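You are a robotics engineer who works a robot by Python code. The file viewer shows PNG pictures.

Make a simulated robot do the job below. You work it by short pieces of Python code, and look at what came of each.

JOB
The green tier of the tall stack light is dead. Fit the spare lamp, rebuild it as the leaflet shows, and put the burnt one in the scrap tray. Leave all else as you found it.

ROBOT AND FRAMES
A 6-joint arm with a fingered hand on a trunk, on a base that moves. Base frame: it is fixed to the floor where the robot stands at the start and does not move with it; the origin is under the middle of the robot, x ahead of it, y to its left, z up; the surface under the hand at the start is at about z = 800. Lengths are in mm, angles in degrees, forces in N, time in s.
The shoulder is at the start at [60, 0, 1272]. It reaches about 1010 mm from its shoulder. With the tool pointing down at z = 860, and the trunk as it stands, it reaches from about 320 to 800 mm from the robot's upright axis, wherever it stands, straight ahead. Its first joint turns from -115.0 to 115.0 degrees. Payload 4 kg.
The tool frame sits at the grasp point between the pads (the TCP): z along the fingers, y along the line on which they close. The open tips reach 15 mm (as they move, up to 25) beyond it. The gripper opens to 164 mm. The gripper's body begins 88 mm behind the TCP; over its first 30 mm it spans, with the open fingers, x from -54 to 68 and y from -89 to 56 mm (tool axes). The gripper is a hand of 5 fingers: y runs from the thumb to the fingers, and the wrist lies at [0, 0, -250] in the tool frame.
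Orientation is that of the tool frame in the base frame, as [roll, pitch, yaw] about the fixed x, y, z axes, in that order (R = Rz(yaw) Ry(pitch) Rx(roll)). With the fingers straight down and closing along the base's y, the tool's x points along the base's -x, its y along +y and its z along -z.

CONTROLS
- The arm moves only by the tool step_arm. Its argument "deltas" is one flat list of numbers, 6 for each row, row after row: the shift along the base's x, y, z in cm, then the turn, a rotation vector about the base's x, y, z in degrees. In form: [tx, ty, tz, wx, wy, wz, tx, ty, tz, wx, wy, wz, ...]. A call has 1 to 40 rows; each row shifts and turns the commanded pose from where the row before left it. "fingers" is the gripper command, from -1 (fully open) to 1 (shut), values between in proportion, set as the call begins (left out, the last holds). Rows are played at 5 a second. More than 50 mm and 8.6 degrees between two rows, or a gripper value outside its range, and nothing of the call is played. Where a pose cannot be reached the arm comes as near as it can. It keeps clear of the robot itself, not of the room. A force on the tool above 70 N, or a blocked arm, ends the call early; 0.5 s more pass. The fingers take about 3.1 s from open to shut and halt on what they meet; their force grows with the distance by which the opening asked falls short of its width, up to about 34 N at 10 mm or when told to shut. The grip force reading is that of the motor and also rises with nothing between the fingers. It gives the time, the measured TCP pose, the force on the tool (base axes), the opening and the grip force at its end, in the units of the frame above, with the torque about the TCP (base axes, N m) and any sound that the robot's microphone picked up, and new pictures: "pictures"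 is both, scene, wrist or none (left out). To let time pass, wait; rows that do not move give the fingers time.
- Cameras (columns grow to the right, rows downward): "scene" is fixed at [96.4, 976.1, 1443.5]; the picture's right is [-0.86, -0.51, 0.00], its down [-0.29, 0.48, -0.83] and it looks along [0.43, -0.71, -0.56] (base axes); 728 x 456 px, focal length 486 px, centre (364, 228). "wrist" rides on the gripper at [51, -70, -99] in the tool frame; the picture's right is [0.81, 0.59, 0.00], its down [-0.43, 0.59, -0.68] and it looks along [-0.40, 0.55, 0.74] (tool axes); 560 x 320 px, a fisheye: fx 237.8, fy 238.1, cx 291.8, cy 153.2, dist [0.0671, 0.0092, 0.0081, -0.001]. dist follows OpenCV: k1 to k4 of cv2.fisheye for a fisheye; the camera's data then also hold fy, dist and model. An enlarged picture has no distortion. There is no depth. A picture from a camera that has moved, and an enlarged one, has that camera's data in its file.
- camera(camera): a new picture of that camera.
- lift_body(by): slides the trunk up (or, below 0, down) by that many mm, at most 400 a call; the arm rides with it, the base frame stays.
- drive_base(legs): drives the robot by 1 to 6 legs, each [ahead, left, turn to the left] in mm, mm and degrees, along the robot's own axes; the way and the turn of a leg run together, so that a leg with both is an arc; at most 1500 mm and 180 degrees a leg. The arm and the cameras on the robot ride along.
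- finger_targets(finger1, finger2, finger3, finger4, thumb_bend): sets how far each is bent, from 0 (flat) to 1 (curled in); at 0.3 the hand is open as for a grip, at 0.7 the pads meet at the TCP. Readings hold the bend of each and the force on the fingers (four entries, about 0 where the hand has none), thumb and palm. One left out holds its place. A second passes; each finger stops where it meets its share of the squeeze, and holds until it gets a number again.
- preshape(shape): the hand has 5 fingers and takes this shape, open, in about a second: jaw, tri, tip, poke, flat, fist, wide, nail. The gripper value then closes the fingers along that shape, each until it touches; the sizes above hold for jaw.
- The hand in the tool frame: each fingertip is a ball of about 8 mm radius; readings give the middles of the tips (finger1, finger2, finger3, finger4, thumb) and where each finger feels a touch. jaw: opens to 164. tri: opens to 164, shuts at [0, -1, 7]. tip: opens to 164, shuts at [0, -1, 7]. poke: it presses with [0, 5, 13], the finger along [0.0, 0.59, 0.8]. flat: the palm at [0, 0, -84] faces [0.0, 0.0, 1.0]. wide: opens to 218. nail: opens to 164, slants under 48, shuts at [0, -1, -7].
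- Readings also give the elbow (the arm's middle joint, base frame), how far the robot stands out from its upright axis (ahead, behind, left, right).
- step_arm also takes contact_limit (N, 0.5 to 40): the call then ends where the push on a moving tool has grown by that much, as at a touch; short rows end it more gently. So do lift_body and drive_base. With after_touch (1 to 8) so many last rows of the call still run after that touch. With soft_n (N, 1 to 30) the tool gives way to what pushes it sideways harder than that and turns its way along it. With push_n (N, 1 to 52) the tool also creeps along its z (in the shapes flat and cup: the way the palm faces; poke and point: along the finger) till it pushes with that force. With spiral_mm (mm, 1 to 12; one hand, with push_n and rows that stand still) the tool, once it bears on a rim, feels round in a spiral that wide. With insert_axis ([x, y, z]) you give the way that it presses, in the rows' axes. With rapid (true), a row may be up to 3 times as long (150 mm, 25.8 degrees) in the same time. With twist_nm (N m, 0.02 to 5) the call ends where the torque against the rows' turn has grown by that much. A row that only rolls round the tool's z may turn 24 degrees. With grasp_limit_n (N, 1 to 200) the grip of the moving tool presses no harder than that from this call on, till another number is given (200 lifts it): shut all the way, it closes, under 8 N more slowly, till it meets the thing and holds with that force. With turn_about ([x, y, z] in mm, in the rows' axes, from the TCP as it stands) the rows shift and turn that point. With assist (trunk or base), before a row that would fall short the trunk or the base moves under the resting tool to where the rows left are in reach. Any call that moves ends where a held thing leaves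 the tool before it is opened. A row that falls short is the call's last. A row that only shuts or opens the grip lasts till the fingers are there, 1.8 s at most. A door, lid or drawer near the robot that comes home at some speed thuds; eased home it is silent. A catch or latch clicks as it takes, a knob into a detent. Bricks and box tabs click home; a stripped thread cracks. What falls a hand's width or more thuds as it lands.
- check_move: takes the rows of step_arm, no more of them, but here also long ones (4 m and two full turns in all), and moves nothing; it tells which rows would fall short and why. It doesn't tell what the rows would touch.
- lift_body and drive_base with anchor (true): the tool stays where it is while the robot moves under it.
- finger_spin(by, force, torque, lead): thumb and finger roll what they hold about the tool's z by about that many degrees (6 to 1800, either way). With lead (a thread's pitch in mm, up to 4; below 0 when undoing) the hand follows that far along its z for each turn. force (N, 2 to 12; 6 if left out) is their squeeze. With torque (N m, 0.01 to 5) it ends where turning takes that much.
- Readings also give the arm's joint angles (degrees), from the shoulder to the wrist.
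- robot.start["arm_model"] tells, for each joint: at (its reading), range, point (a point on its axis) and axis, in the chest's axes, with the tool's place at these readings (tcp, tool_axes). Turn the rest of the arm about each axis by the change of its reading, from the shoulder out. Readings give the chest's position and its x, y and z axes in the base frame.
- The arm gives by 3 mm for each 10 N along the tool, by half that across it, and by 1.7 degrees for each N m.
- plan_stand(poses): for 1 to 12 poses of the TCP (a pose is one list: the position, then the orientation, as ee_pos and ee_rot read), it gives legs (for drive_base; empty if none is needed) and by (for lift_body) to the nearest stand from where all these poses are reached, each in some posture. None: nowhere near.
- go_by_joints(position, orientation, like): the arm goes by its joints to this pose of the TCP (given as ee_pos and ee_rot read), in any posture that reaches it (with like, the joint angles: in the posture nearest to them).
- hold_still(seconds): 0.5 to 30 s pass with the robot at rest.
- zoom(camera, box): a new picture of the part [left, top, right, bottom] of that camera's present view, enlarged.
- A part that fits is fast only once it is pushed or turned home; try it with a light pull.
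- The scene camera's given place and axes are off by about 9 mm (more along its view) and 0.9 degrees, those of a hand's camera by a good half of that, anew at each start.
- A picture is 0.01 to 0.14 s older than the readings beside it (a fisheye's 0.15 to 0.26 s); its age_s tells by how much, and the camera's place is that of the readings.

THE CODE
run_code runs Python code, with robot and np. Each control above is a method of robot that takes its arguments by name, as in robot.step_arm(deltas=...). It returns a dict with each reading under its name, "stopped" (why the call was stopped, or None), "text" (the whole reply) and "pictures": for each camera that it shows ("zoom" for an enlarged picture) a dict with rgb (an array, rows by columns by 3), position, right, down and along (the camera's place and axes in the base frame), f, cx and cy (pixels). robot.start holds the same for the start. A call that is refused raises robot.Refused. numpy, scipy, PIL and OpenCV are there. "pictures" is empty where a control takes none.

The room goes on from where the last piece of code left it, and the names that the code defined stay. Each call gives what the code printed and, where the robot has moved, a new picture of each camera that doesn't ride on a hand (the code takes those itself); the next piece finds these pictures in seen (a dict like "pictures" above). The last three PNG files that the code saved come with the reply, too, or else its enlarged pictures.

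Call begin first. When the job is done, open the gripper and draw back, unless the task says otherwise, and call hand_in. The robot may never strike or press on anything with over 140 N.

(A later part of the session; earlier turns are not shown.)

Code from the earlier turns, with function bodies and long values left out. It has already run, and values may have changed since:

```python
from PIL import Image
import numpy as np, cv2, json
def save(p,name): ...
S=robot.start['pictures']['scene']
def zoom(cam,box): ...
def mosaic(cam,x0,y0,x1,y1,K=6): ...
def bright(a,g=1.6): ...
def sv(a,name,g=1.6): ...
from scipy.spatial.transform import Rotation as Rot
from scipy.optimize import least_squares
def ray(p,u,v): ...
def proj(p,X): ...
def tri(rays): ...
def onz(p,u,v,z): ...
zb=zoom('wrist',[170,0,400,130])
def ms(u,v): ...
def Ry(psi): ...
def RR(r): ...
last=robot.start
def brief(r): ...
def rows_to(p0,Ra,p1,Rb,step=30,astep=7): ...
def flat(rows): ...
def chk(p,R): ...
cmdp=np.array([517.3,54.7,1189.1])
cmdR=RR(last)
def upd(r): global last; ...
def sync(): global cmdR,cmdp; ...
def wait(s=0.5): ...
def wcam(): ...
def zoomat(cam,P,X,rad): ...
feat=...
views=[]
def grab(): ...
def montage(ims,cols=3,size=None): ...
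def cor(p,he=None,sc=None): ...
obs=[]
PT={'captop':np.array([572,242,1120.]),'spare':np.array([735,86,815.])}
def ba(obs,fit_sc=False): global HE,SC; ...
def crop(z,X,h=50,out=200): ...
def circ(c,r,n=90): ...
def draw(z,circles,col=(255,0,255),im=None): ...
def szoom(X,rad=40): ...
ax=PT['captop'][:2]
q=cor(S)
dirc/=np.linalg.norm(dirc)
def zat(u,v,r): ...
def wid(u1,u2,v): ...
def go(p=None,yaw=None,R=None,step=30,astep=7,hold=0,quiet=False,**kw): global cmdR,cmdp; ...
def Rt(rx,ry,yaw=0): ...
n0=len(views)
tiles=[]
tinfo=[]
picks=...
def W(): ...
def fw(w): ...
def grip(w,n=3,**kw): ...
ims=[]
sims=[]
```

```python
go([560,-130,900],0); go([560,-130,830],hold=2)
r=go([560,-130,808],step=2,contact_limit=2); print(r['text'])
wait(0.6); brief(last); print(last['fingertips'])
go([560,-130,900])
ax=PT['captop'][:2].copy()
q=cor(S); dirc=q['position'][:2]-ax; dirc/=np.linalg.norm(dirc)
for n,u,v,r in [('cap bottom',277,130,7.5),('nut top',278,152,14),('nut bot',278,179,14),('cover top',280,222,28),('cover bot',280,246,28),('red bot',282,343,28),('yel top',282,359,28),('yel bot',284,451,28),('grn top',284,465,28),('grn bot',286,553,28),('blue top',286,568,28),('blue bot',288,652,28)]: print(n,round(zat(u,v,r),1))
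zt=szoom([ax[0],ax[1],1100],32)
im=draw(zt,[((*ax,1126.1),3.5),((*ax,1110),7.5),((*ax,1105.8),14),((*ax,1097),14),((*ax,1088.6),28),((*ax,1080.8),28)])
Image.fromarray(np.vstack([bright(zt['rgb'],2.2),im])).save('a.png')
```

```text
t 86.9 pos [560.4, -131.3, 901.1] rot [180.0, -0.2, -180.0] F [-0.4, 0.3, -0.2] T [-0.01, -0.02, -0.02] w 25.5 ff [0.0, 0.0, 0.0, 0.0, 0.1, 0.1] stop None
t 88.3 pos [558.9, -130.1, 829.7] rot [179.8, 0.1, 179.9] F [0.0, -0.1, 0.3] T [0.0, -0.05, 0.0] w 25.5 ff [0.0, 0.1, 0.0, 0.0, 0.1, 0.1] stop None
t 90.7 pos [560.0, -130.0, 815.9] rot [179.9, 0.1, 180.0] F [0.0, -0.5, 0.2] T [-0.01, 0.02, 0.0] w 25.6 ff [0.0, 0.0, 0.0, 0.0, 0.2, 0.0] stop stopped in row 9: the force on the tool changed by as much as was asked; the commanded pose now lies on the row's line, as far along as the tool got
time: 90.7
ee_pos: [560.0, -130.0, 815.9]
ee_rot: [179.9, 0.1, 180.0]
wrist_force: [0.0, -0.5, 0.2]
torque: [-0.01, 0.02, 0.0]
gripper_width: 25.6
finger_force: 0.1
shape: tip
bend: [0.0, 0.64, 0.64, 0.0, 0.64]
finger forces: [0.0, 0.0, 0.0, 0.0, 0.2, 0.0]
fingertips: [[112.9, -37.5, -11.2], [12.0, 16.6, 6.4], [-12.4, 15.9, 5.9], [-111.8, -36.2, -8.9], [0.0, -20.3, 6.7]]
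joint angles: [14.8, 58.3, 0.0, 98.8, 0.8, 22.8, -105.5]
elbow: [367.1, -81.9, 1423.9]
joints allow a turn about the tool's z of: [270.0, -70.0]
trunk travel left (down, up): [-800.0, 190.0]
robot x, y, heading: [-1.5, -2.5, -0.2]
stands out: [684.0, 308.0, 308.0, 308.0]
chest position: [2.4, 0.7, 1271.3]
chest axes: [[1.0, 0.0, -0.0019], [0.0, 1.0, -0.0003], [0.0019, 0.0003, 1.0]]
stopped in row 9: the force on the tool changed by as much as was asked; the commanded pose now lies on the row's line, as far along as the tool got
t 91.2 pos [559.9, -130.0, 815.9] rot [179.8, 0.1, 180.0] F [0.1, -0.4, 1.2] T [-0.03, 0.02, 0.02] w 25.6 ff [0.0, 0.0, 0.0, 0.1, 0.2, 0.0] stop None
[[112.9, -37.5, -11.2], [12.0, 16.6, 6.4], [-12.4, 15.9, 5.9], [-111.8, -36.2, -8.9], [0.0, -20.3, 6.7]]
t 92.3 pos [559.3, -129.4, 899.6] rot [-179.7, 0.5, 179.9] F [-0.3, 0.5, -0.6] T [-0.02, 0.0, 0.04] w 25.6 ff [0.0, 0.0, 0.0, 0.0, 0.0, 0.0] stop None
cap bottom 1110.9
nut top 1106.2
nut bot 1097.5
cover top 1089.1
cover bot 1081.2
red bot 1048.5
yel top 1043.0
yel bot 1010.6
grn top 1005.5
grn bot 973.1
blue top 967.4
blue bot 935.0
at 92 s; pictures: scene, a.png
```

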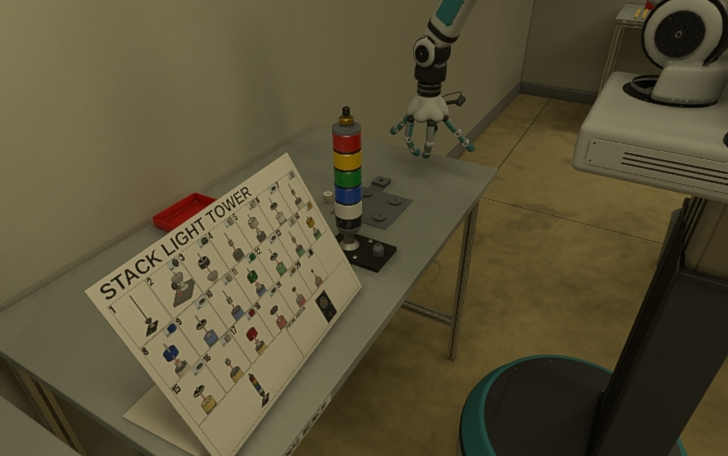

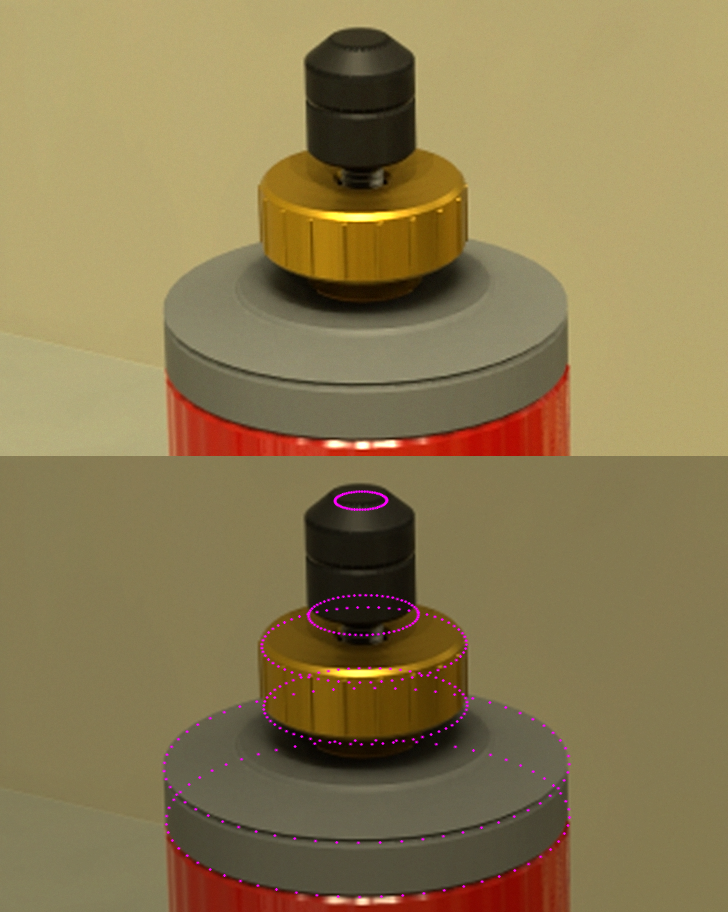

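```python
def fine(p,yaw=None,R=None,tol=0.45,n=3,step=20,quiet=False,**kw):
    p=np.array(p,float)
    if R is None: R=cmdR if yaw is None else Ry(yaw)
    for i in range(n):
        r=go(p,R=R,hold=3,quiet=True,step=step,**kw)
        if r['stopped']: return r
        e=np.array(r['ee_pos'])-p; a=np.degrees(Rot.from_matrix(RR(r)@R.T).magnitude())
        if np.abs(e).max()<tol and a<0.35: break
    if not quiet: brief(r)
    return r
def wz(X,rad=40,P=None):
    P=W() if P is None else P
    q=cor(P); X=np.array(X,float); c=proj(q,X); h=P['f']*rad/np.linalg.norm(X-q['position'])
    box=[max(c[0]-h,0),max(c[1]-h,0),min(c[0]+h,560),min(c[1]+h,320)]
    z=zoom('wrist',box); z['tcp']=P['tcp']; z['R']=P['R']; z['cam']='wrist'; return z
def both(X,rad=40,name='a.png',circles=(),g=1.9,srad=None):
    a=wz(X,rad); b=szoom(X,srad or rad*0.8)
    ia=draw(a,circles,im=bright(a['rgb'],g)); ib=draw(b,circles,im=bright(b['rgb'],g))
    o=np.zeros((560,560+728,3),np.uint8); o[:ia.shape[0],:ia.shape[1]]=ia; o[:456,560:]=ib
    Image.fromarray(o).save(name); return a,b
def A(z): return np.array([ax[0],ax[1],z],float)
grip(36,4)
go([560,-20,1180],0); go(A(1180)); fine(A(1150),0)
r=go(A(1126),step=4,contact_limit=3); fine(A(1125.5),0)
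print(last['fingertips'])
a,b=both(A(1115),40,circles=[(A(1126.1),3.5)])
```

```text
t 96.6 pos [559.3, -22.7, 1178.9] rot [179.9, -0.4, 180.0] F [0.5, 1.2, -1.0] T [0.03, 0.0, 0.0] w 37.0 ff [0.0, 0.0, 0.1, 0.0, 0.0, 0.1] stop None
t 98.9 pos [567.9, 240.0, 1179.7] rot [-179.9, 0.0, 179.9] F [-0.5, 0.5, -1.0] T [-0.01, 0.01, 0.01] w 37.2 ff [0.1, 0.1, 0.0, 0.0, 0.0, 0.0] stop None
t 101.7 pos [566.2, 236.9, 1150.5] rot [-180.0, -0.1, -179.6] F [-0.4, 0.1, 0.5] T [0.0, 0.03, 0.0] w 37.2 ff [0.0, 0.0, 0.0, 0.1, 0.0, 0.0] stop None
t 103.6 pos [566.3, 236.1, 1125.7] rot [-180.0, -0.2, 179.9] F [-0.5, -0.8, 0.2] T [0.0, -0.02, -0.01] w 37.2 ff [0.0, 0.0, 0.0, 0.0, 0.1, 0.0] stop None
t 105.5 pos [566.1, 236.3, 1125.2] rot [179.8, 0.2, 179.8] F [-0.1, 0.6, 0.0] T [-0.01, 0.0, 0.02] w 37.2 ff [0.0, 0.1, 0.0, 0.1, 0.0, 0.0] stop None
[[112.9, -37.5, -11.2], [14.4, 21.5, 6.4], [-15.2, 21.2, 5.4], [-111.8, -36.2, -8.9], [0.5, -25.4, 6.1]]
at 106 s; pictures: scene, a.png
```

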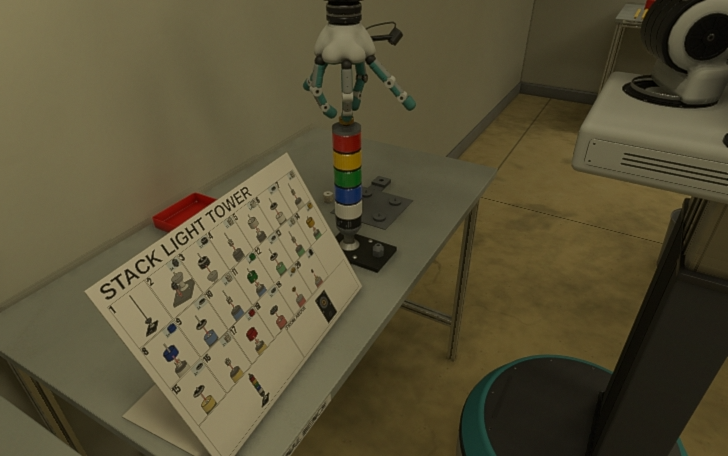

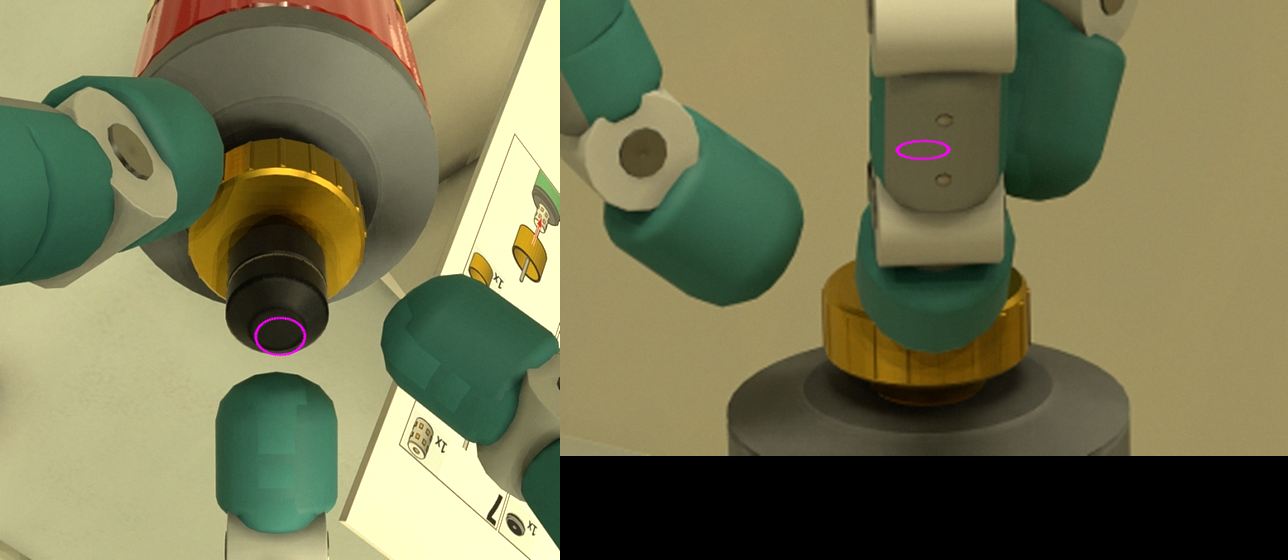

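```python
print('leaf corner',tri([ray(cor(S),288,152),ray(cor(views[1]['z']['top']),863-560,507),ray(cor(views[0]['z']['top']),246,388)]))
print('leaf foot',onz(cor(S),363,287,801))
YW=-38
fine(A(1125),YW)
r=upd(robot.step_arm(deltas=[0]*6*8,fingers=1,grasp_limit_n=8)); print(r['text'])
a,b=both(A(1115),40,circles=[(A(1126.1),3.5)])
```

```text
leaf corner (array([ 624.3 ,  345.17, 1066.61]), [0.9376884538517198, 0.5581903600738147, 0.7662633690563014])
leaf foot [474.36 331.44 801.  ]
t 109.2 pos [564.4, 235.7, 1123.8] rot [-179.9, 0.3, 141.9] F [-0.6, -0.4, 0.2] T [0.0, -0.01, 0.03] w 37.2 ff [0.1, 0.1, 0.0, 0.0, 0.0, 0.0] stop None
time: 112.8
ee_pos: [564.1, 235.7, 1123.6]
ee_rot: [-179.9, 0.3, 141.9]
wrist_force: [0.3, -0.2, 0.0]
mean force: [0.4, 0.03, 0.13]
torque: [-0.02, 0.03, 0.05]
gripper_width: 11.6
finger_force: 8.0
shape: tip
bend: [0.19, 0.67, 0.66, 0.27, 0.68]
finger forces: [0.0, 3.3, 5.2, 0.0, 6.4, 0.0]
fingertips: [[96.2, -31.3, 2.6], [9.8, 10.5, 6.0], [-9.0, 11.6, 7.7], [-90.2, -29.9, 4.5], [0.4, -10.8, 5.9]]
touch: [-, [4.1, 6.6, 5.9], [-6.4, 8.3, 5.7], -, [-0.7, -5.3, 6.0]]
joint angles: [-25.0, 27.1, 0.0, 96.7, -0.3, 55.9, -26.7]
elbow: [235.9, 85.4, 1567.8]
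joints allow a turn about the tool's z of: [200.0, -140.0]
trunk travel left (down, up): [-800.0, 190.0]
robot x, y, heading: [-1.5, -2.5, -0.2]
stands out: [629.0, 308.0, 308.0, 308.0]
chest position: [2.5, 2.2, 1271.9]
chest axes: [[1.0, 0.0, -0.0016], [0.0, 1.0, -0.0017], [0.0016, 0.0017, 1.0]]
at 113 s; pictures: scene, a.png
```

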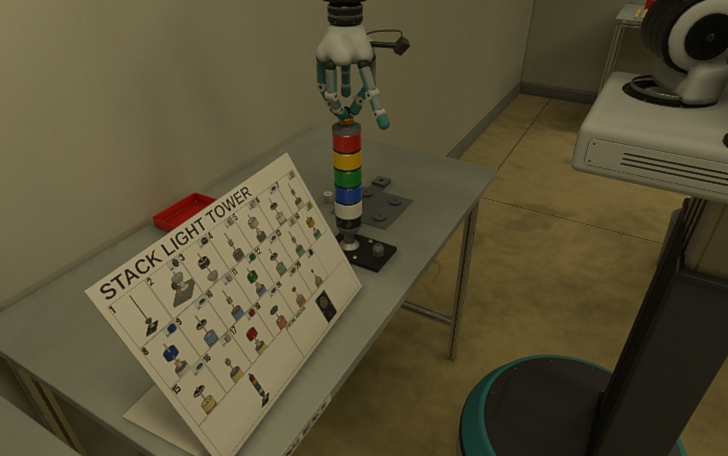

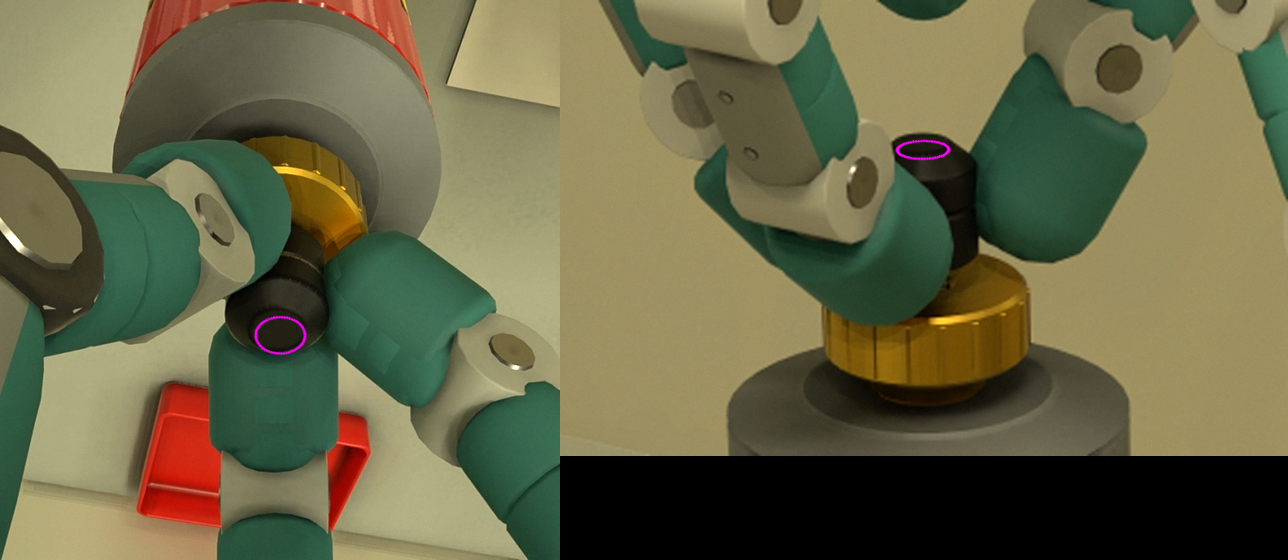

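```python
def rel(d,n=1,hold=0,quiet=False,**kw):
    d=list(d)+[0]*(6-len(d))
    row=[d[0]/10/n,d[1]/10/n,d[2]/10/n,d[3]/n,d[4]/n,d[5]/n]
    r=upd(robot.step_arm(deltas=flat([row]*n+[[0]*6]*hold),**kw)); sync()
    if not quiet: brief(r)
    extra=[l for l in r['text'].split('\n') if any(w in l for w in('sound','heard','click','thud','crack'))]
    if extra: print(extra)
    return r
for i in range(3):
    r=rel([0,0,1.5],2,hold=2,contact_limit=6); print(r['fingertips'],r['bend'])
    if r['stopped']: break
a,b=both(A(1115),40,circles=[(A(1126.1),3.5)])
```

```text
t 113.8 pos [563.8, 235.7, 1124.4] rot [-179.9, 0.3, 142.0] F [-0.7, 0.6, -2.2] T [-0.04, 0.01, 0.03] w 11.5 ff [0.1, 3.4, 4.5, 0.0, 5.8, 0.0] stop None
[[96.2, -31.3, 2.6], [9.8, 10.5, 6.0], [-9.0, 11.6, 7.7], [-90.2, -29.9, 4.5], [0.4, -10.8, 5.9]] [0.19, 0.67, 0.66, 0.27, 0.68]
t 114.8 pos [565.0, 235.8, 1127.9] rot [-179.9, 0.3, 141.9] F [-0.3, -0.8, 0.7] T [-0.01, 0.01, 0.01] w 11.5 ff [0.0, 3.3, 5.1, 0.0, 6.4, 0.1] stop None
['heard: pop']
[[96.2, -31.3, 2.6], [8.4, 10.4, 6.4], [-9.9, 12.0, 6.3], [-90.2, -29.9, 4.5], [0.4, -10.8, 5.9]] [0.19, 0.67, 0.67, 0.27, 0.68]
t 115.8 pos [564.9, 235.8, 1130.1] rot [-179.9, 0.3, 141.9] F [0.1, 0.6, 0.1] T [0.03, 0.0, 0.03] w 11.5 ff [0.0, 3.7, 5.2, 0.0, 6.1, 0.0] stop None
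[[97.6, -32.3, 2.0], [8.4, 10.4, 6.4], [-8.8, 11.6, 7.6], [-90.2, -29.9, 4.5], [0.4, -10.8, 5.9]] [0.19, 0.67, 0.67, 0.27, 0.68]
at 116 s; pictures: scene, a.png
```

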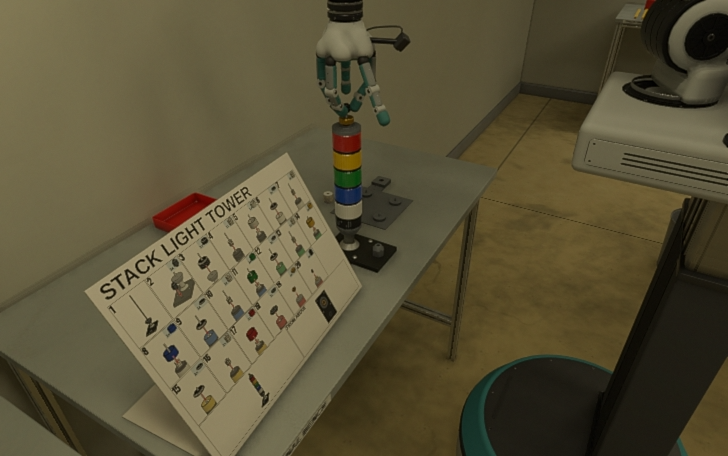

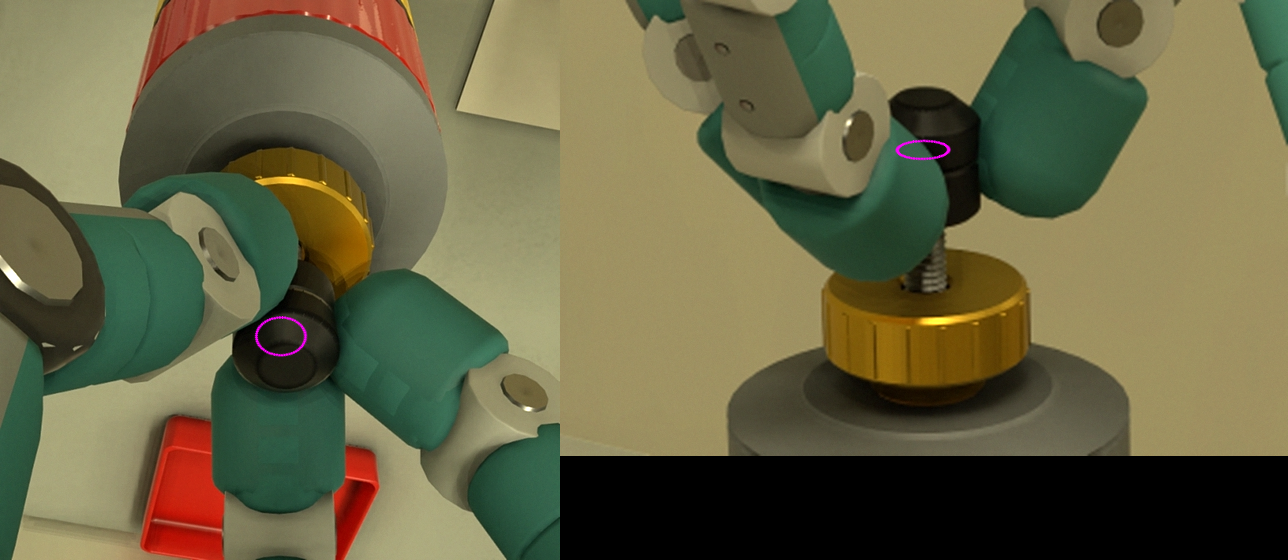

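```python
rel([0,0,30],10,hold=2)
a,b=both(A(1135),45,circles=[(A(1126.1),3.5)])
rel([0,0,20],2,hold=3)
p0=np.array(last['ee_pos'])
for d in [[1,0,0],[1,0,0],[1,0,0],[-1,0,0],[-1,0,0],[-1,0,0],[0,1,0],[0,1,0],[0,-1,0],[0,-1,0],[0,0,0],[0,0,0]]:
    r=rel(d,1,hold=3,quiet=True); p1=np.array(r['ee_pos'])-p0; wait(0.6); print(d,p1,np.array(last['ee_pos'])-p0,last['ee_rot'])
```

```text
t 118.5 pos [565.3, 234.4, 1159.5] rot [-179.9, 0.3, 141.9] F [0.1, -0.2, 0.4] T [-0.01, 0.01, 0.02] w 11.0 ff [0.0, 3.8, 5.2, 0.0, 5.5, 0.0] stop None
t 119.6 pos [564.3, 236.5, 1180.5] rot [-179.9, 0.3, 141.9] F [-0.3, -0.4, 0.4] T [0.03, -0.02, 0.0] w 11.1 ff [0.0, 3.7, 5.4, 0.0, 5.6, 0.0] stop None
[1, 0, 0] [ 0.  -1.5 -1.2] [ 0.  -1.5 -1.2] [-179.9, 0.3, 141.9]
[1, 0, 0] [ 1.9 -1.1 -0.8] [ 1.9 -1.  -0.8] [-179.9, 0.3, 141.9]
[1, 0, 0] [ 4.2 -1.5 -0.9] [ 4.2 -1.5 -0.9] [-179.9, 0.3, 141.9]
[-1, 0, 0] [ 1.1 -1.2 -0.5] [ 1.1 -1.2 -0.5] [-179.9, 0.3, 141.9]
[-1, 0, 0] [ 1.1  0.2 -1.3] [ 1.1  0.2 -1.3] [-179.9, 0.3, 141.9]
[-1, 0, 0] [ 0.5 -1.  -0.9] [ 0.5 -1.  -0.9] [-179.9, 0.3, 141.9]
[0, 1, 0] [0.5 0.2 0.4] [0.5 0.2 0.5] [-179.9, 0.3, 141.9]
[0, 1, 0] [ 0.   1.3 -0.1] [ 0.1  1.2 -0.1] [-179.9, 0.3, 141.9]
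[0, -1, 0] [ 1.4  0.2 -0.4] [ 1.4  0.2 -0.4] [-179.9, 0.3, 141.9]
[0, -1, 0] [-0.6 -1.5 -1.8] [-0.6 -1.4 -1.8] [-179.9, 0.3, 141.9]
[0, 0, 0] [-0.6 -1.4 -1.8] [-0.6 -1.4 -1.8] [-179.9, 0.3, 141.9]
[0, 0, 0] [-0.6 -1.4 -1.8] [-0.6 -1.4 -1.8] [-179.9, 0.3, 141.9]
at 138 s; pictures: scene, a.png
```

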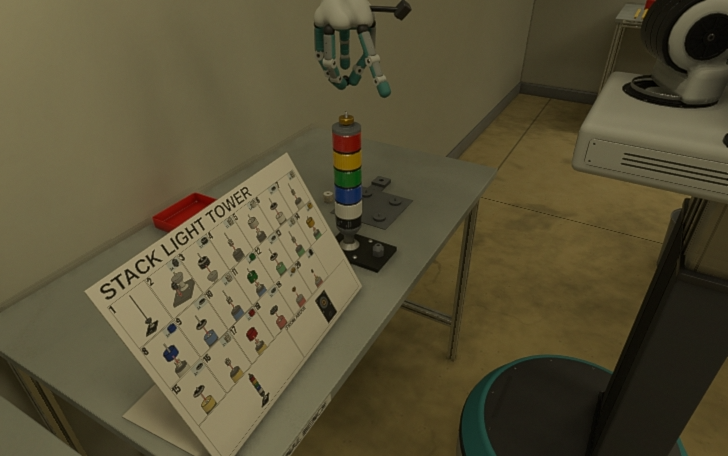

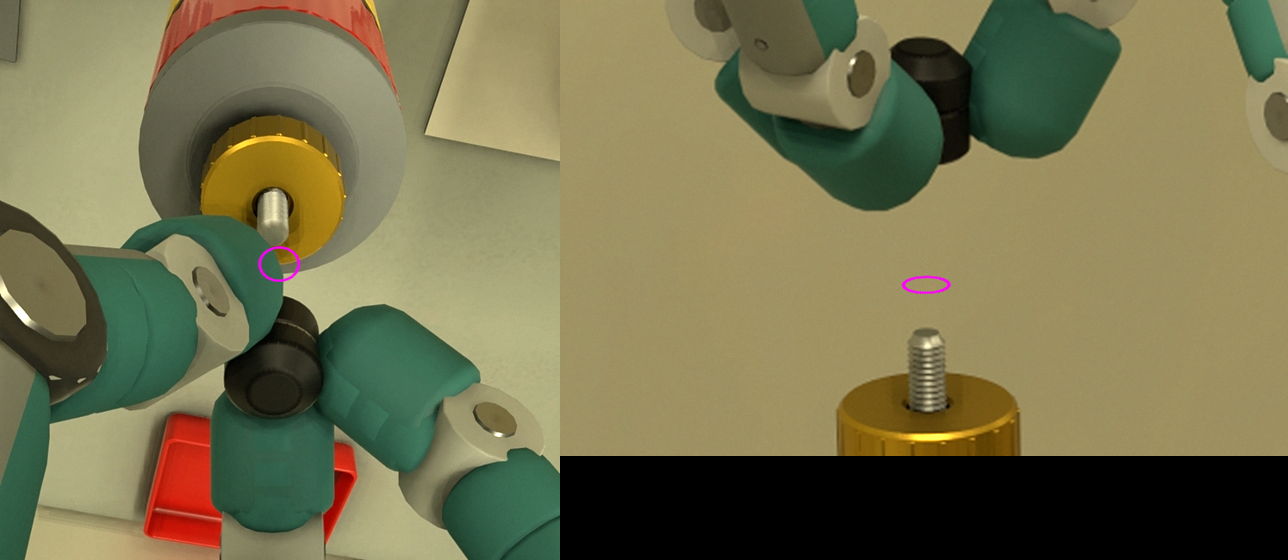

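```python
Xc=np.array(last['ee_pos'])+[0,0,0]
def sshift(z0,z1,box):
    g0=cv2.cvtColor(z0['rgb'],cv2.COLOR_RGB2GRAY).astype(np.float32); g1=cv2.cvtColor(z1['rgb'],cv2.COLOR_RGB2GRAY).astype(np.float32)
    x0,y0,x1,y1=box; m=cv2.matchTemplate(g1,g0[y0:y1,x0:x1],cv2.TM_CCOEFF_NORMED)
    _,v,_,(x,y)=cv2.minMaxLoc(m)
    def sub(a,b,c): return 0.5*(a-c)/(a-2*b+c)
    return np.array([x+sub(*m[y,x-1:x+2])-x0,y+sub(*m[y-1:y+2,x])-y0]),v
z0=szoom(Xc,32); q=cor(z0); mmpp=np.linalg.norm(Xc-q['position'])/q['f']
p0=np.array(last['ee_pos']); cum=np.zeros(3)
for d in [[1,0,0],[1,0,0],[1,0,0],[-1,0,0],[-1,0,0],[-1,0,0],[0,1,0],[0,1,0],[0,-1,0],[0,-1,0],[0,0,1],[0,0,-1],[0.4,0,0],[-0.4,0,0]]:
    r=rel(d,1,hold=3,quiet=True); cum+=d; p1=np.array(r['ee_pos'])-p0
    s,v=sshift(z0,szoom(Xc,32),(280,150,450,330))
    print(d,'cmd',(proj(q,Xc+cum)-proj(q,Xc))*mmpp,'read',(proj(q,Xc+p1)-proj(q,Xc))*mmpp,'seen',s*mmpp,round(v,3))
sv(z0,'a.png')
```

```text
[1, 0, 0] cmd [-0.89 -0.16] read [-1.4  -2.37] seen [-0.81 -1.28] 0.976
[1, 0, 0] cmd [-1.77 -0.32] read [-2.76  0.3 ] seen [-2.02 -1.21] 0.985
[1, 0, 0] cmd [-2.65 -0.48] read [-3.6  -1.63] seen [-2.7  -1.25] 0.987
[-1, 0, 0] cmd [-1.77 -0.32] read [-1.58  0.04] seen [-2.13 -1.13] 0.979
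[-1, 0, 0] cmd [-0.89 -0.16] read [-2.28 -0.8 ] seen [-0.73 -0.86] 0.985
[-1, 0, 0] cmd [0. 0.] read [-0.95 -1.17] seen [ 0.31 -0.71] 0.993
[0, 1, 0] cmd [-0.56  0.27] read [-1.98 -0.9 ] seen [-0.03 -1.21] 0.992
[0, 1, 0] cmd [-1.12  0.54] read [-2.1  -0.87] seen [-0.35 -0.55] 0.992
[0, -1, 0] cmd [-0.56  0.27] read [-1.   -1.65] seen [ 0.01 -0.65] 0.994
[0, -1, 0] cmd [0. 0.] read [-1.17 -2.28] seen [ 0.36 -0.71] 0.994
[0, 0, 1] cmd [-0.02 -1.05] read [-1.59 -1.31] seen [ 0.21 -1.75] 0.993
[0, 0, -1] cmd [0. 0.] read [-1.57  0.46] seen [ 0.33 -0.22] 0.993
[0.4, 0, 0] cmd [-0.35 -0.06] read [-1.45 -0.92] seen [-0.7  -0.36] 0.981
[-0.4, 0, 0] cmd [0. 0.] read [-0.14 -1.11] seen [ 0.18 -1.16] 0.993
at 151 s; pictures: scene, a.png
```

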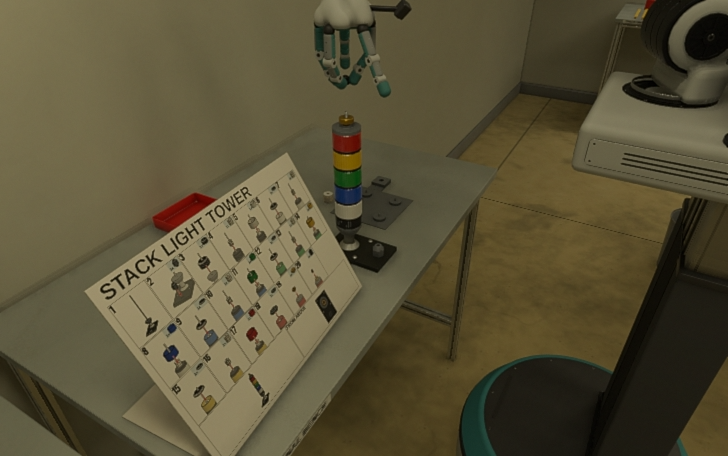

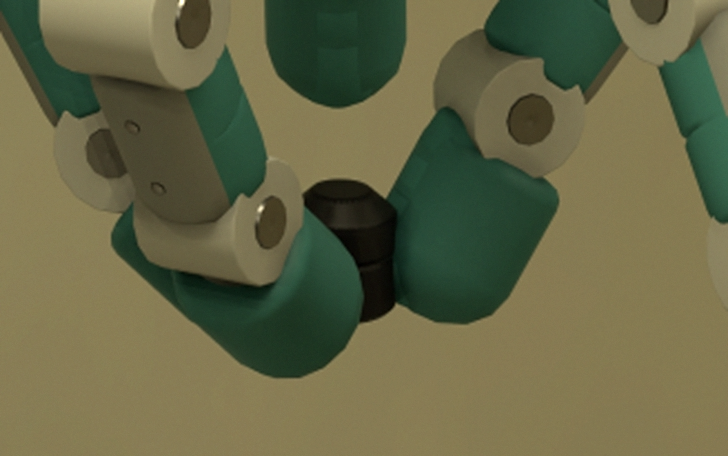

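```python
class E: pass
E.p=np.array(last['ee_pos'],float); E.R=RR(last); E.v=np.ones(3)*0.5; E.va=0.03; E.lastread=None; E.lastrot=None
def meas(r):
    p=np.array(r['ee_pos'],float); F=np.linalg.norm(r['wrist_force'])
    if F<2.5 and (E.lastread is None or np.abs(p-E.lastread).max()>0.25):
        d=p-E.p
        E.v=np.where(np.abs(d)>3.0,E.v+d**2,E.v)
        k=E.v/(E.v+0.5); E.p=E.p+k*d; E.v=(1-k)*E.v; E.lastread=p
    a=np.array(r['ee_rot'],float)
    if F<2.5 and (E.lastrot is None or np.abs((a-E.lastrot+180)%360-180).max()>0.15):
        w=Rot.from_matrix(RR(r)@E.R.T).as_rotvec(degrees=True)
        if np.linalg.norm(w)>1.0: E.va+=np.linalg.norm(w)**2
        k=E.va/(E.va+0.03); E.R=Rot.from_rotvec(k*w,degrees=True).as_matrix()@E.R; E.va*=(1-k); E.lastrot=a
def brief(r):
    print('t',r['time'],'est',np.round(E.p,1),'read',r['ee_pos'],r['ee_rot'],'F',r.get('mean force',r['wrist_force']),'w',r['gripper_width'],'ff',r['finger forces'],'stop',(r['stopped'] or '')[:60])
def heard(r):
    ex=[l for l in r['text'].split('\n') if 'heard' in l]
    if ex: print(ex)
def play(rows,hold=2,quiet=False,**kw):
    rows=[list(x) for x in rows]+[[0]*6]*hold
    assert len(rows)<=40
    p0=E.p.copy(); r=upd(robot.step_arm(deltas=flat(rows),**kw)); a=np.array(rows,float)
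    d=a[:,:3].sum(0)*10; w=a[:,3:].sum(0)
    L=np.linalg.norm(d)
    if r['stopped'] and L>1e-6:
        u=d/L; s=(np.array(r['ee_pos'])-p0)@u; E.p=p0+u*s; E.v=E.v+u**2*1.0; E.R=Rot.from_rotvec(w*np.clip(s/L,0,1),degrees=True).as_matrix()@E.R
    else:
        E.p=p0+d; E.R=Rot.from_rotvec(w,degrees=True).as_matrix()@E.R; E.v=E.v+0.003+(L/500)**2+(np.linalg.norm(w)/100)**2; E.va+=(np.linalg.norm(w)/200)**2+(L/3000)**2
        if hold>=2 and not any(k in kw for k in('push_n','soft_n')): meas(r)
    if not quiet or r['stopped']: brief(r)
    heard(r); return r
def go(p=None,yaw=None,R=None,step=30,astep=7,hold=2,quiet=False,**kw):
    p=E.p.copy() if p is None else np.array(p,float)
    if R is None: R=E.R if yaw is None else Ry(yaw)
    return play(rows_to(E.p,E.R,p,R,step,astep),hold,quiet,**kw)
def rel(d,step=10,**kw): return go(E.p+np.array(d,float),step=step,**kw)
def fine(p,yaw=None,step=20,n=2,**kw):
    for i in range(n):
        r=go(p,yaw,step=step,hold=3,quiet=i<n-1,**kw)
        if r['stopped']: break
    return r
def grip(w,n=3,**kw):
    r=upd(robot.step_arm(deltas=[0]*6*n,fingers=float(fw(w)),**kw)); heard(r); return r
# wrist picture re-posed with the tracked pose
Pw=[v['P'] for v in views]
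CAMT=np.mean([p['R'].T@(p['position']-p['tcp']) for p in Pw],0); CAMR=np.mean([p['R'].T@np.c_[p['right'],p['down'],p['along']] for p in Pw],0)
CAMR=Rot.from_matrix(CAMR).as_matrix(); print(CAMT,CAMR, np.std([p['R'].T@(p['position']-p['tcp']) for p in Pw],0))
def repose(z,p=None,R=None):
    z['tcp']=E.p.copy() if p is None else np.array(p,float); z['R']=E.R.copy() if R is None else R; z['cam']='wrist'
    z['position']=z['tcp']+z['R']@CAMT; M=z['R']@CAMR; z['right'],z['down'],z['along']=M.T; return z
def W(): return repose(wcam())
def wz(X,rad=40,P=None):
    P=W() if P is None else P
    q=cor(P); X=np.array(X,float); c=proj(q,X); h=P['f']*rad/np.linalg.norm(X-q['position'])
    box=[max(c[0]-h,0),max(c[1]-h,0),min(c[0]+h,560),min(c[1]+h,320)]
    return repose(zoom('wrist',box))
v=views[2]['z']; p1=PT['peg1']
ims=[draw(v['hole'],[(PT['hole'],7.5)]),draw(v['peg1'],[(p1-[0,0,9],17),(p1-[0,0,9],2.75),(p1-[0,0,15],17)]),draw(v['spare'],[(PT['spare'],12),(PT['spare']-[0,0,24],12),(PT['spare'],3.5)]),
draw(views[8]['z']['hole'],[(PT['hole'],7.5)]),draw(views[5]['z']['peg1'],[(p1-[0,0,9],17),(p1-[0,0,9],2.75),(p1-[0,0,15],17)]),draw(views[4]['z']['spare'],[(PT['spare'],12),(PT['spare']-[0,0,24],12),(PT['spare'],3.5)])]
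Image.fromarray(montage(ims,3)).save('a.png')
```

```text
[ 50.63 -69.9  -98.19] [[ 0.81 -0.43 -0.4 ]
 [ 0.59  0.6   0.55]
 [-0.   -0.68  0.74]] [0.79 0.82 0.7 ]
at 151 s; pictures: a.png
```

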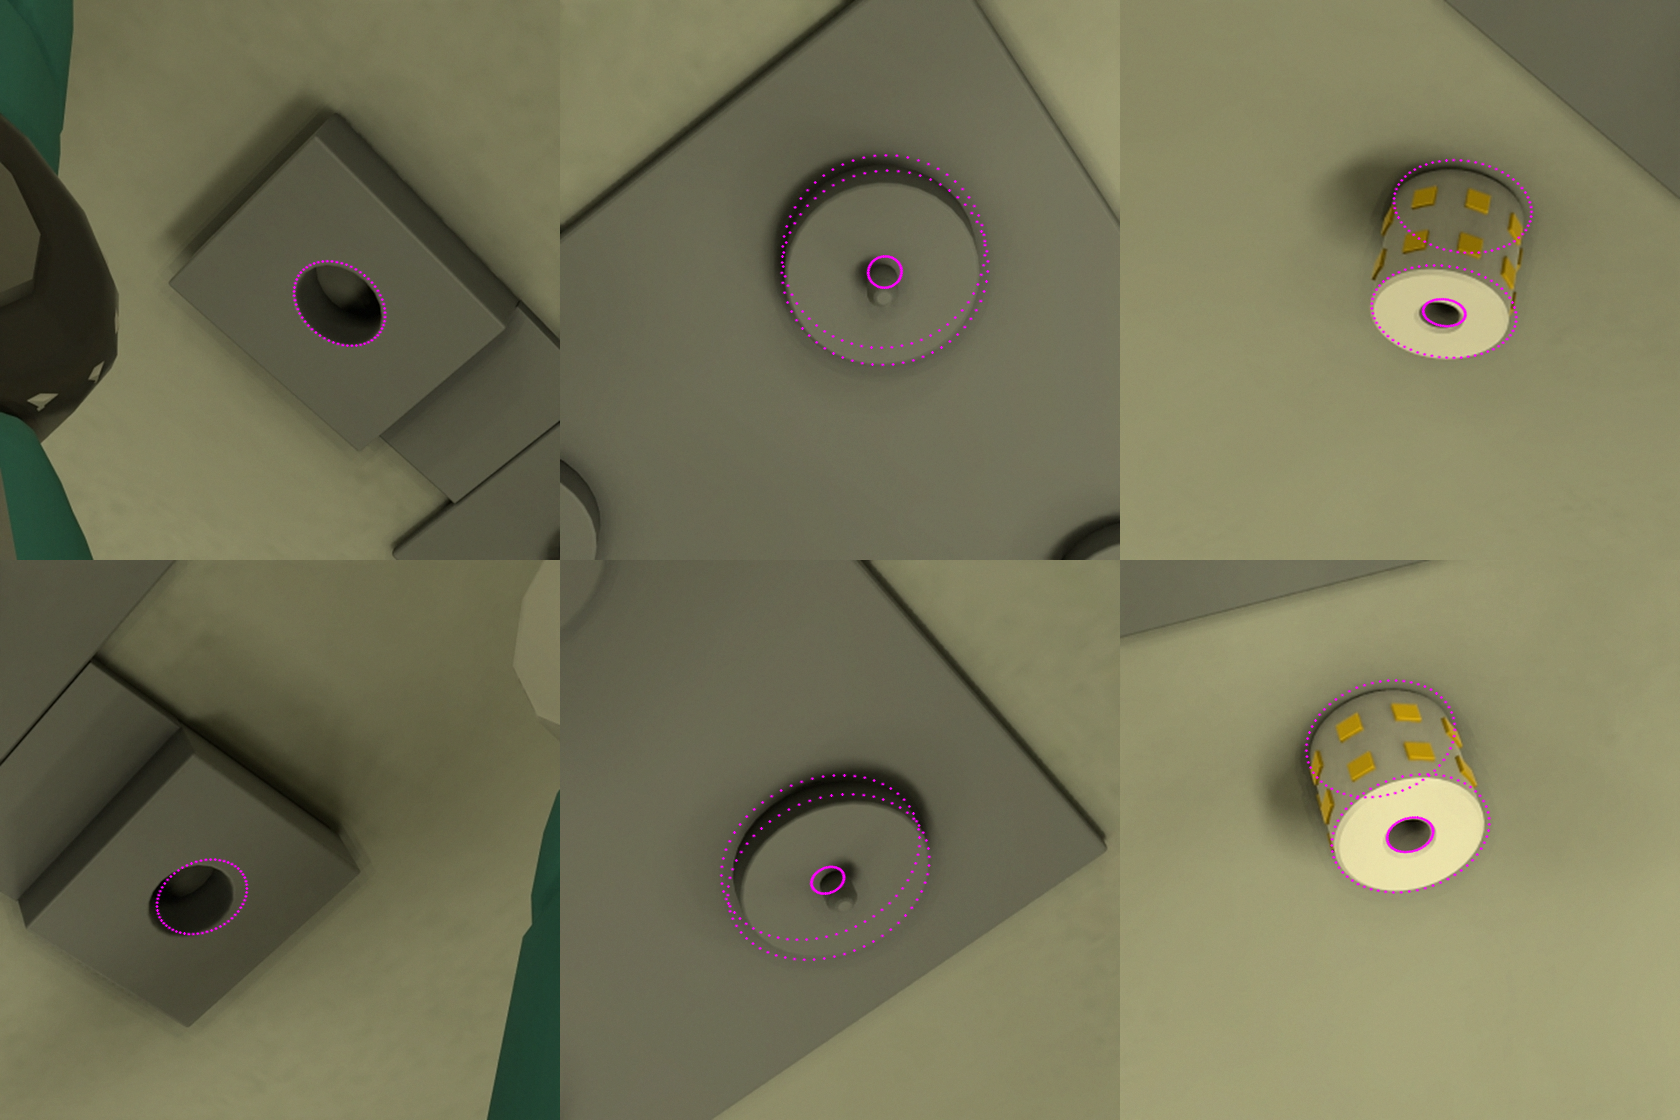

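```python
def campose():
    c=wcam(); M=np.c_[c['right'],c['down'],c['along']]; R=Rot.from_matrix(M@CAMR.T).as_matrix(); return c['position']-R@CAMT,R
for d in [[1,0,0],[-1,0,0],[0,1,0],[0,-1,0],[0,0,1],[0,0,-1]]:
    rel(d,hold=3,quiet=True); p,R=campose(); print(d,E.p,np.array(last['ee_pos']),p,Rot.from_matrix(R).as_euler('xyz',degrees=True))
go([620,60,1170],YW); go([654,12,900],YW); fine([654.2,12.1,850],YW)
P=W(); z=wz(E.p+[0,0,-15],40,P); sv(z,'a.png',1.9); print(last['fingertips'])
```

```text
[1, 0, 0] [ 565.8  235.  1179.9] [ 566.7  235.  1180.1] [ 566.38  234.63 1179.38] [-179.87    0.25  141.9 ]
[-1, 0, 0] [ 565.07  235.27 1180.07] [ 565.6  235.8 1180.4] [ 565.07  235.49 1179.35] [-179.93    0.36  141.97]
[0, 1, 0] [ 564.87  236.38 1179.97] [ 564.3  236.7 1179.7] [ 565.12  235.85 1179.92] [-179.85    0.32  141.99]
[0, -1, 0] [ 564.67  235.28 1180.02] [ 563.9  234.9 1180.2] [ 565.47  234.31 1180.43] [-179.84    0.36  141.93]
[0, 0, 1] [ 564.69  235.27 1181.11] [ 564.8  235.2 1181.5] [ 564.26  235.69 1181.02] [-179.89    0.27  142.08]
[0, 0, -1] [ 564.63  235.16 1180.01] [ 564.3  234.6 1179.5] [ 564.55  235.56 1179.74] [-179.88    0.31  141.96]
t 158.4 est [ 619.6   60.2 1169.9] read [618.8, 60.7, 1169.7] [-179.9, -0.2, 142.0] F [0.25, -0.27, -0.18] w 10.5 ff [0.0, 4.7, 4.7, 0.1, 6.4, 0.1] stop 
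t 161.3 est [653.4  12.5 900.2] read [652.7, 13.1, 900.5] [-179.9, -0.2, 142.0] F [0.03, -0.01, -0.36] w 10.4 ff [0.0, 4.6, 4.1, 0.0, 6.3, 0.0] stop 
t 163.9 est [654.2  12.1 850. ] read [654.2, 11.0, 849.7] [179.9, 0.0, 142.0] F [-0.06, 0.02, -0.13] w 12.4 ff [0.0, 4.7, 4.0, 0.0, 6.2, 0.0] stop 
[[97.6, -31.8, 0.9], [8.0, 11.1, 5.0], [-8.6, 10.7, 6.1], [-90.2, -29.9, 4.5], [-0.2, -11.2, 5.5]]
at 164 s; pictures: scene, a.png
```

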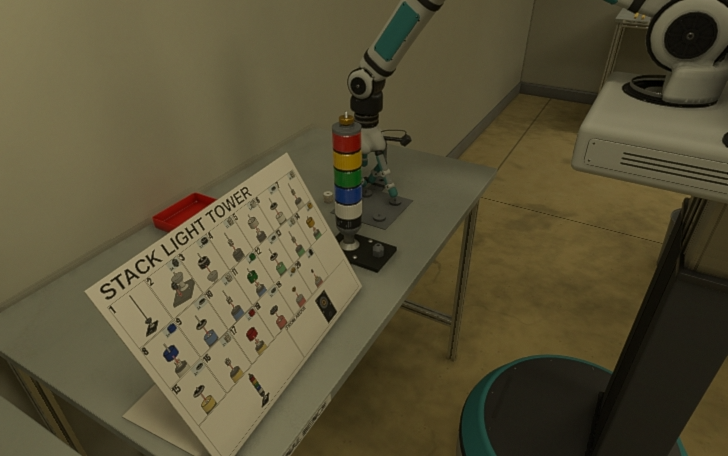

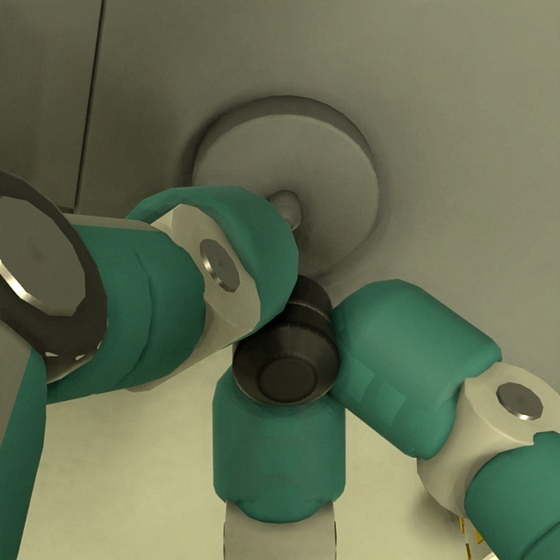

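```python
from scipy.ndimage import map_coordinates
E.lastcam=None
def W():
    c=wcam(); M=np.c_[c['right'],c['down'],c['along']]; R=Rot.from_matrix(M@CAMR.T).as_matrix(); p=c['position']-R@CAMT
    if E.lastcam is None or np.abs(p-E.lastcam).max()>0.25:
        d=p-E.p; E.v=np.where(np.abs(d)>2.5,E.v+d**2,E.v); k=E.v/(E.v+0.3); E.p=E.p+k*d; E.v=(1-k)*E.v; E.lastcam=p
        w=Rot.from_matrix(R@E.R.T).as_rotvec(degrees=True); k=0.5; E.R=Rot.from_rotvec(k*w,degrees=True).as_matrix()@E.R
    return repose(c)
def tealmask(rgb):
    f=cv2.GaussianBlur(rgb.astype(np.float32),(0,0),1.2); r,g,b=f[...,0],f[...,1],f[...,2]
    m=(g>1.35*r)&(b>1.0*r)&(b>0.55*g)&(b<1.05*g)&(g>15)
    return cv2.dilate(m.astype(np.uint8),np.ones((7,7),np.uint8))>0
def cpts(c,r,ang,tilt=(0,0),dz=0):
    P=np.c_[r*np.cos(ang),r*np.sin(ang),dz+0*ang]
    return np.array(c)+Rot.from_rotvec([tilt[0],tilt[1],0],degrees=True).apply(P)
def efit(items,c0,free='xyz',search=(14,8,4,3),show=None,r_free=False,zprior=None,thr=1.2,g=1.8):
    """items: list of (zoom,[(dz,r,a0,a1),...]); angles in degrees from the side nearest to the camera"""
    x=np.r_[np.array(c0,float),0,0,0]
    idx=[i for i,k in enumerate('xyzabr') if k in free]
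    pre=[]
    for z,cs in items:
        q=cor(z); f=cv2.GaussianBlur(np.sqrt(z['rgb'].astype(np.float32)+4)*16,(0,0),1.0); m=tealmask(z['rgb'])
        az=np.arctan2(*(q['position']-x[:3])[1::-1])
        pre.append((z,q,f,m,az,cs))
    for sr in search:
        data=[]
        for z,q,f,m,az,cs in pre:
            mm=np.linalg.norm(x[:3]-q['position'])/q['f']
            for dz,r,a0,a1 in cs:
                ang=az+np.radians(np.arange(a0,a1,3.0 if r>8 else 8.0))
                p=proj(q,cpts(x[:3],r+x[5],ang,x[3:5],dz)); p2=proj(q,cpts(x[:3],r+x[5],ang+0.01,x[3:5],dz))
                t=p2-p; t/=np.linalg.norm(t,axis=1)[:,None]; n=np.c_[t[:,1],-t[:,0]]
                s=np.arange(-sr-1,sr+1.01,0.5); pts=p[:,None]+s[None,:,None]*n[:,None]
                pr=np.stack([sum(map_coordinates(f[...,k],[pts[...,1]+o*t[:,1:2],pts[...,0]+o*t[:,0:1]],order=1,mode='nearest') for o in(-2,0,2))/3 for k in range(3)],-1)
                gr=np.linalg.norm(pr[:,2:]-pr[:,:-2],axis=2); ss=s[1:-1]
                j=np.argmax(gr*np.exp(-0.5*(ss/(sr*1.0))**2),1); e=p+ss[j][:,None]*n; gm=gr[np.arange(len(j)),j]
                ok=(gm>thr)&(e[:,0]>3)&(e[:,1]>3)&(e[:,0]<f.shape[1]-4)&(e[:,1]<f.shape[0]-4)
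                ei=np.clip(np.round(e).astype(int),0,[f.shape[1]-1,f.shape[0]-1]); ok&=~m[ei[:,1],ei[:,0]]
                data.append((z,q,dz,r,ang[ok],e[ok],n[ok],mm))
        def res(y):
            xx=x.copy(); xx[idx]=y
            o=[((proj(q,cpts(xx[:3],r+xx[5],ang,xx[3:5],dz))-e)*n).sum(1) for z,q,dz,r,ang,e,n,mm in data if len(ang)]
            if zprior is not None: o.append(np.repeat((xx[2]-zprior[0])/zprior[1],8))
            return np.concatenate(o)
        s=least_squares(res,x[idx],loss='cauchy',f_scale=max(sr/5,0.7)); x[idx]=s.x
    rr=res(s.x); info=(int((np.abs(rr)<1.2).sum()),len(rr))
    ims=[]
    for z,q,f,m,az,cs in pre:
        im=bright(z['rgb'],g)
        for dz,r,a0,a1 in cs:
            for u,v in proj(q,cpts(x[:3],r+x[5],az+np.radians(np.arange(a0,a1,6.0 if r>8 else 15)),x[3:5],dz)): cv2.circle(im,(int(u*8),int(v*8)),9,(255,0,255),-1,cv2.LINE_AA,3)
        for zz,q_,dz,r,ang,e,n,mm in data:
            if zz is z:
                for u,v in e: im[int(round(v)),int(round(u))]=(0,255,255)
        ims.append(im)
    efit.ims=ims; efit.x=x; efit.info=info
    if show: Image.fromarray(montage(ims,min(3,len(ims)))).save(show)
    return x[:3].copy() if free in('xyz','xy') else x.copy()
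def out(ims,name='a.png',cols=3): Image.fromarray(montage(ims,min(cols,len(ims)))).save(name)
c=efit([(z,[(0,16,-130,130)])],PT['peg3']-[0,0,8],'xyz'); print('stand',c,efit.info); ims=efit.ims
print('peg tip',onz(cor(z),290,215,817.7))
for dz in (2,3): print('cap top',onz(cor(z),287,381,E.p[2]+dz)-E.p)
c=efit([(z,[(0,3.9,0,360),(-3.3,7.5,90,270)])],onz(cor(z),287,381,E.p[2]+2.5),'xyz',search=(5,3,3)); print('cap',c-E.p,efit.info); ims+=efit.ims
out(ims)
```

```text
stand [653.97  12.88 809.9 ] (65, 74)
peg tip [651.62  13.12 817.7 ]
cap top [2.93 1.76 2.  ]
cap top [2.06 1.5  3.  ]
cap [-2.52  0.01  8.35] (32, 45)
at 164 s; pictures: a.png
```

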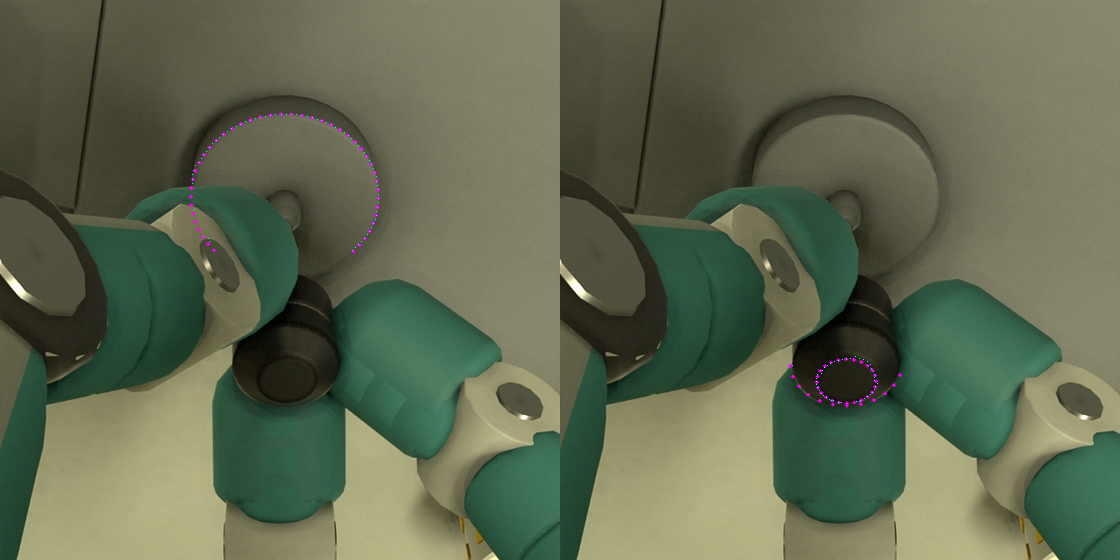

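```python
o,d=ray(cor(z),287,381); o=o-E.p
o2,d2=ray(cor(z0),339,190); o2=o2-np.array([564.6,235.2,1179.3])
print(tri([(o,d),(o2,d2)]))
o3,d3=ray(cor(b),923-560,46); o3=o3-np.array([564.7,235.3,1159.6]); print(tri([(o,d),(o3,d3)]))
print('rod tip',tri([ray(cor(b),926-560,333),ray(cor(a),273,236)]), 'cap on rod',tri([ray(cor(zt),359,38),(np.r_[ax,0],np.array([0,0,1.]))]))
```

```text
(array([1.66, 1.39, 4.14]), [0.4581442961068215, 0.4581442961068191])
(array([1.22, 1.26, 3.81]), [0.09855305204343814, 0.09855305204343044])
rod tip (array([ 566.79,  235.22, 1117.73]), [0.5203635584376254, 0.5203635584374688]) cap on rod (array([ 566.63,  236.21, 1127.  ]), [0.09793949845345745, 0.09793949845335788])
at 164 s; pictures: none, as the robot has not moved
```

```python
fine([652.6,11.4,835],YW)
r=go([652.6,11.4,821],step=1.0,contact_limit=2)
wait(0.5); brief(last); print(last['fingertips'])
z=wz(E.p+[0,0,-8],35); sv(z,'a.png',1.9)
```

```text
t 165.7 est [652.6  11.4 835. ] read [652.5, 10.5, 835.6] [179.9, 0.0, 142.0] F [0.01, -0.45, -0.12] w 11.4 ff [0.0, 4.2, 3.4, 0.0, 5.8, 0.0] stop 
t 168.4 est [652.6  11.4 825.4] read [652.0, 11.3, 825.4] [179.9, -0.1, 142.0] F [-0.3, 0.5, -0.8] w 9.8 ff [0.0, 4.7, 3.9, 0.0, 6.4, 0.0] stop stopped in row 11: the force on the tool changed by as much 
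t 168.9 est [652.6  11.4 825.4] read [652.1, 11.5, 825.5] [179.9, 0.0, 142.0] F [-0.24, -0.19, -0.29] w 9.8 ff [0.1, 4.7, 3.7, 0.1, 6.4, 0.0] stop 
[[97.6, -31.8, 0.9], [8.0, 11.4, 6.7], [-9.3, 10.7, 5.3], [-90.2, -29.9, 4.5], [-0.2, -11.2, 5.5]]
at 169 s; pictures: scene, a.png
```

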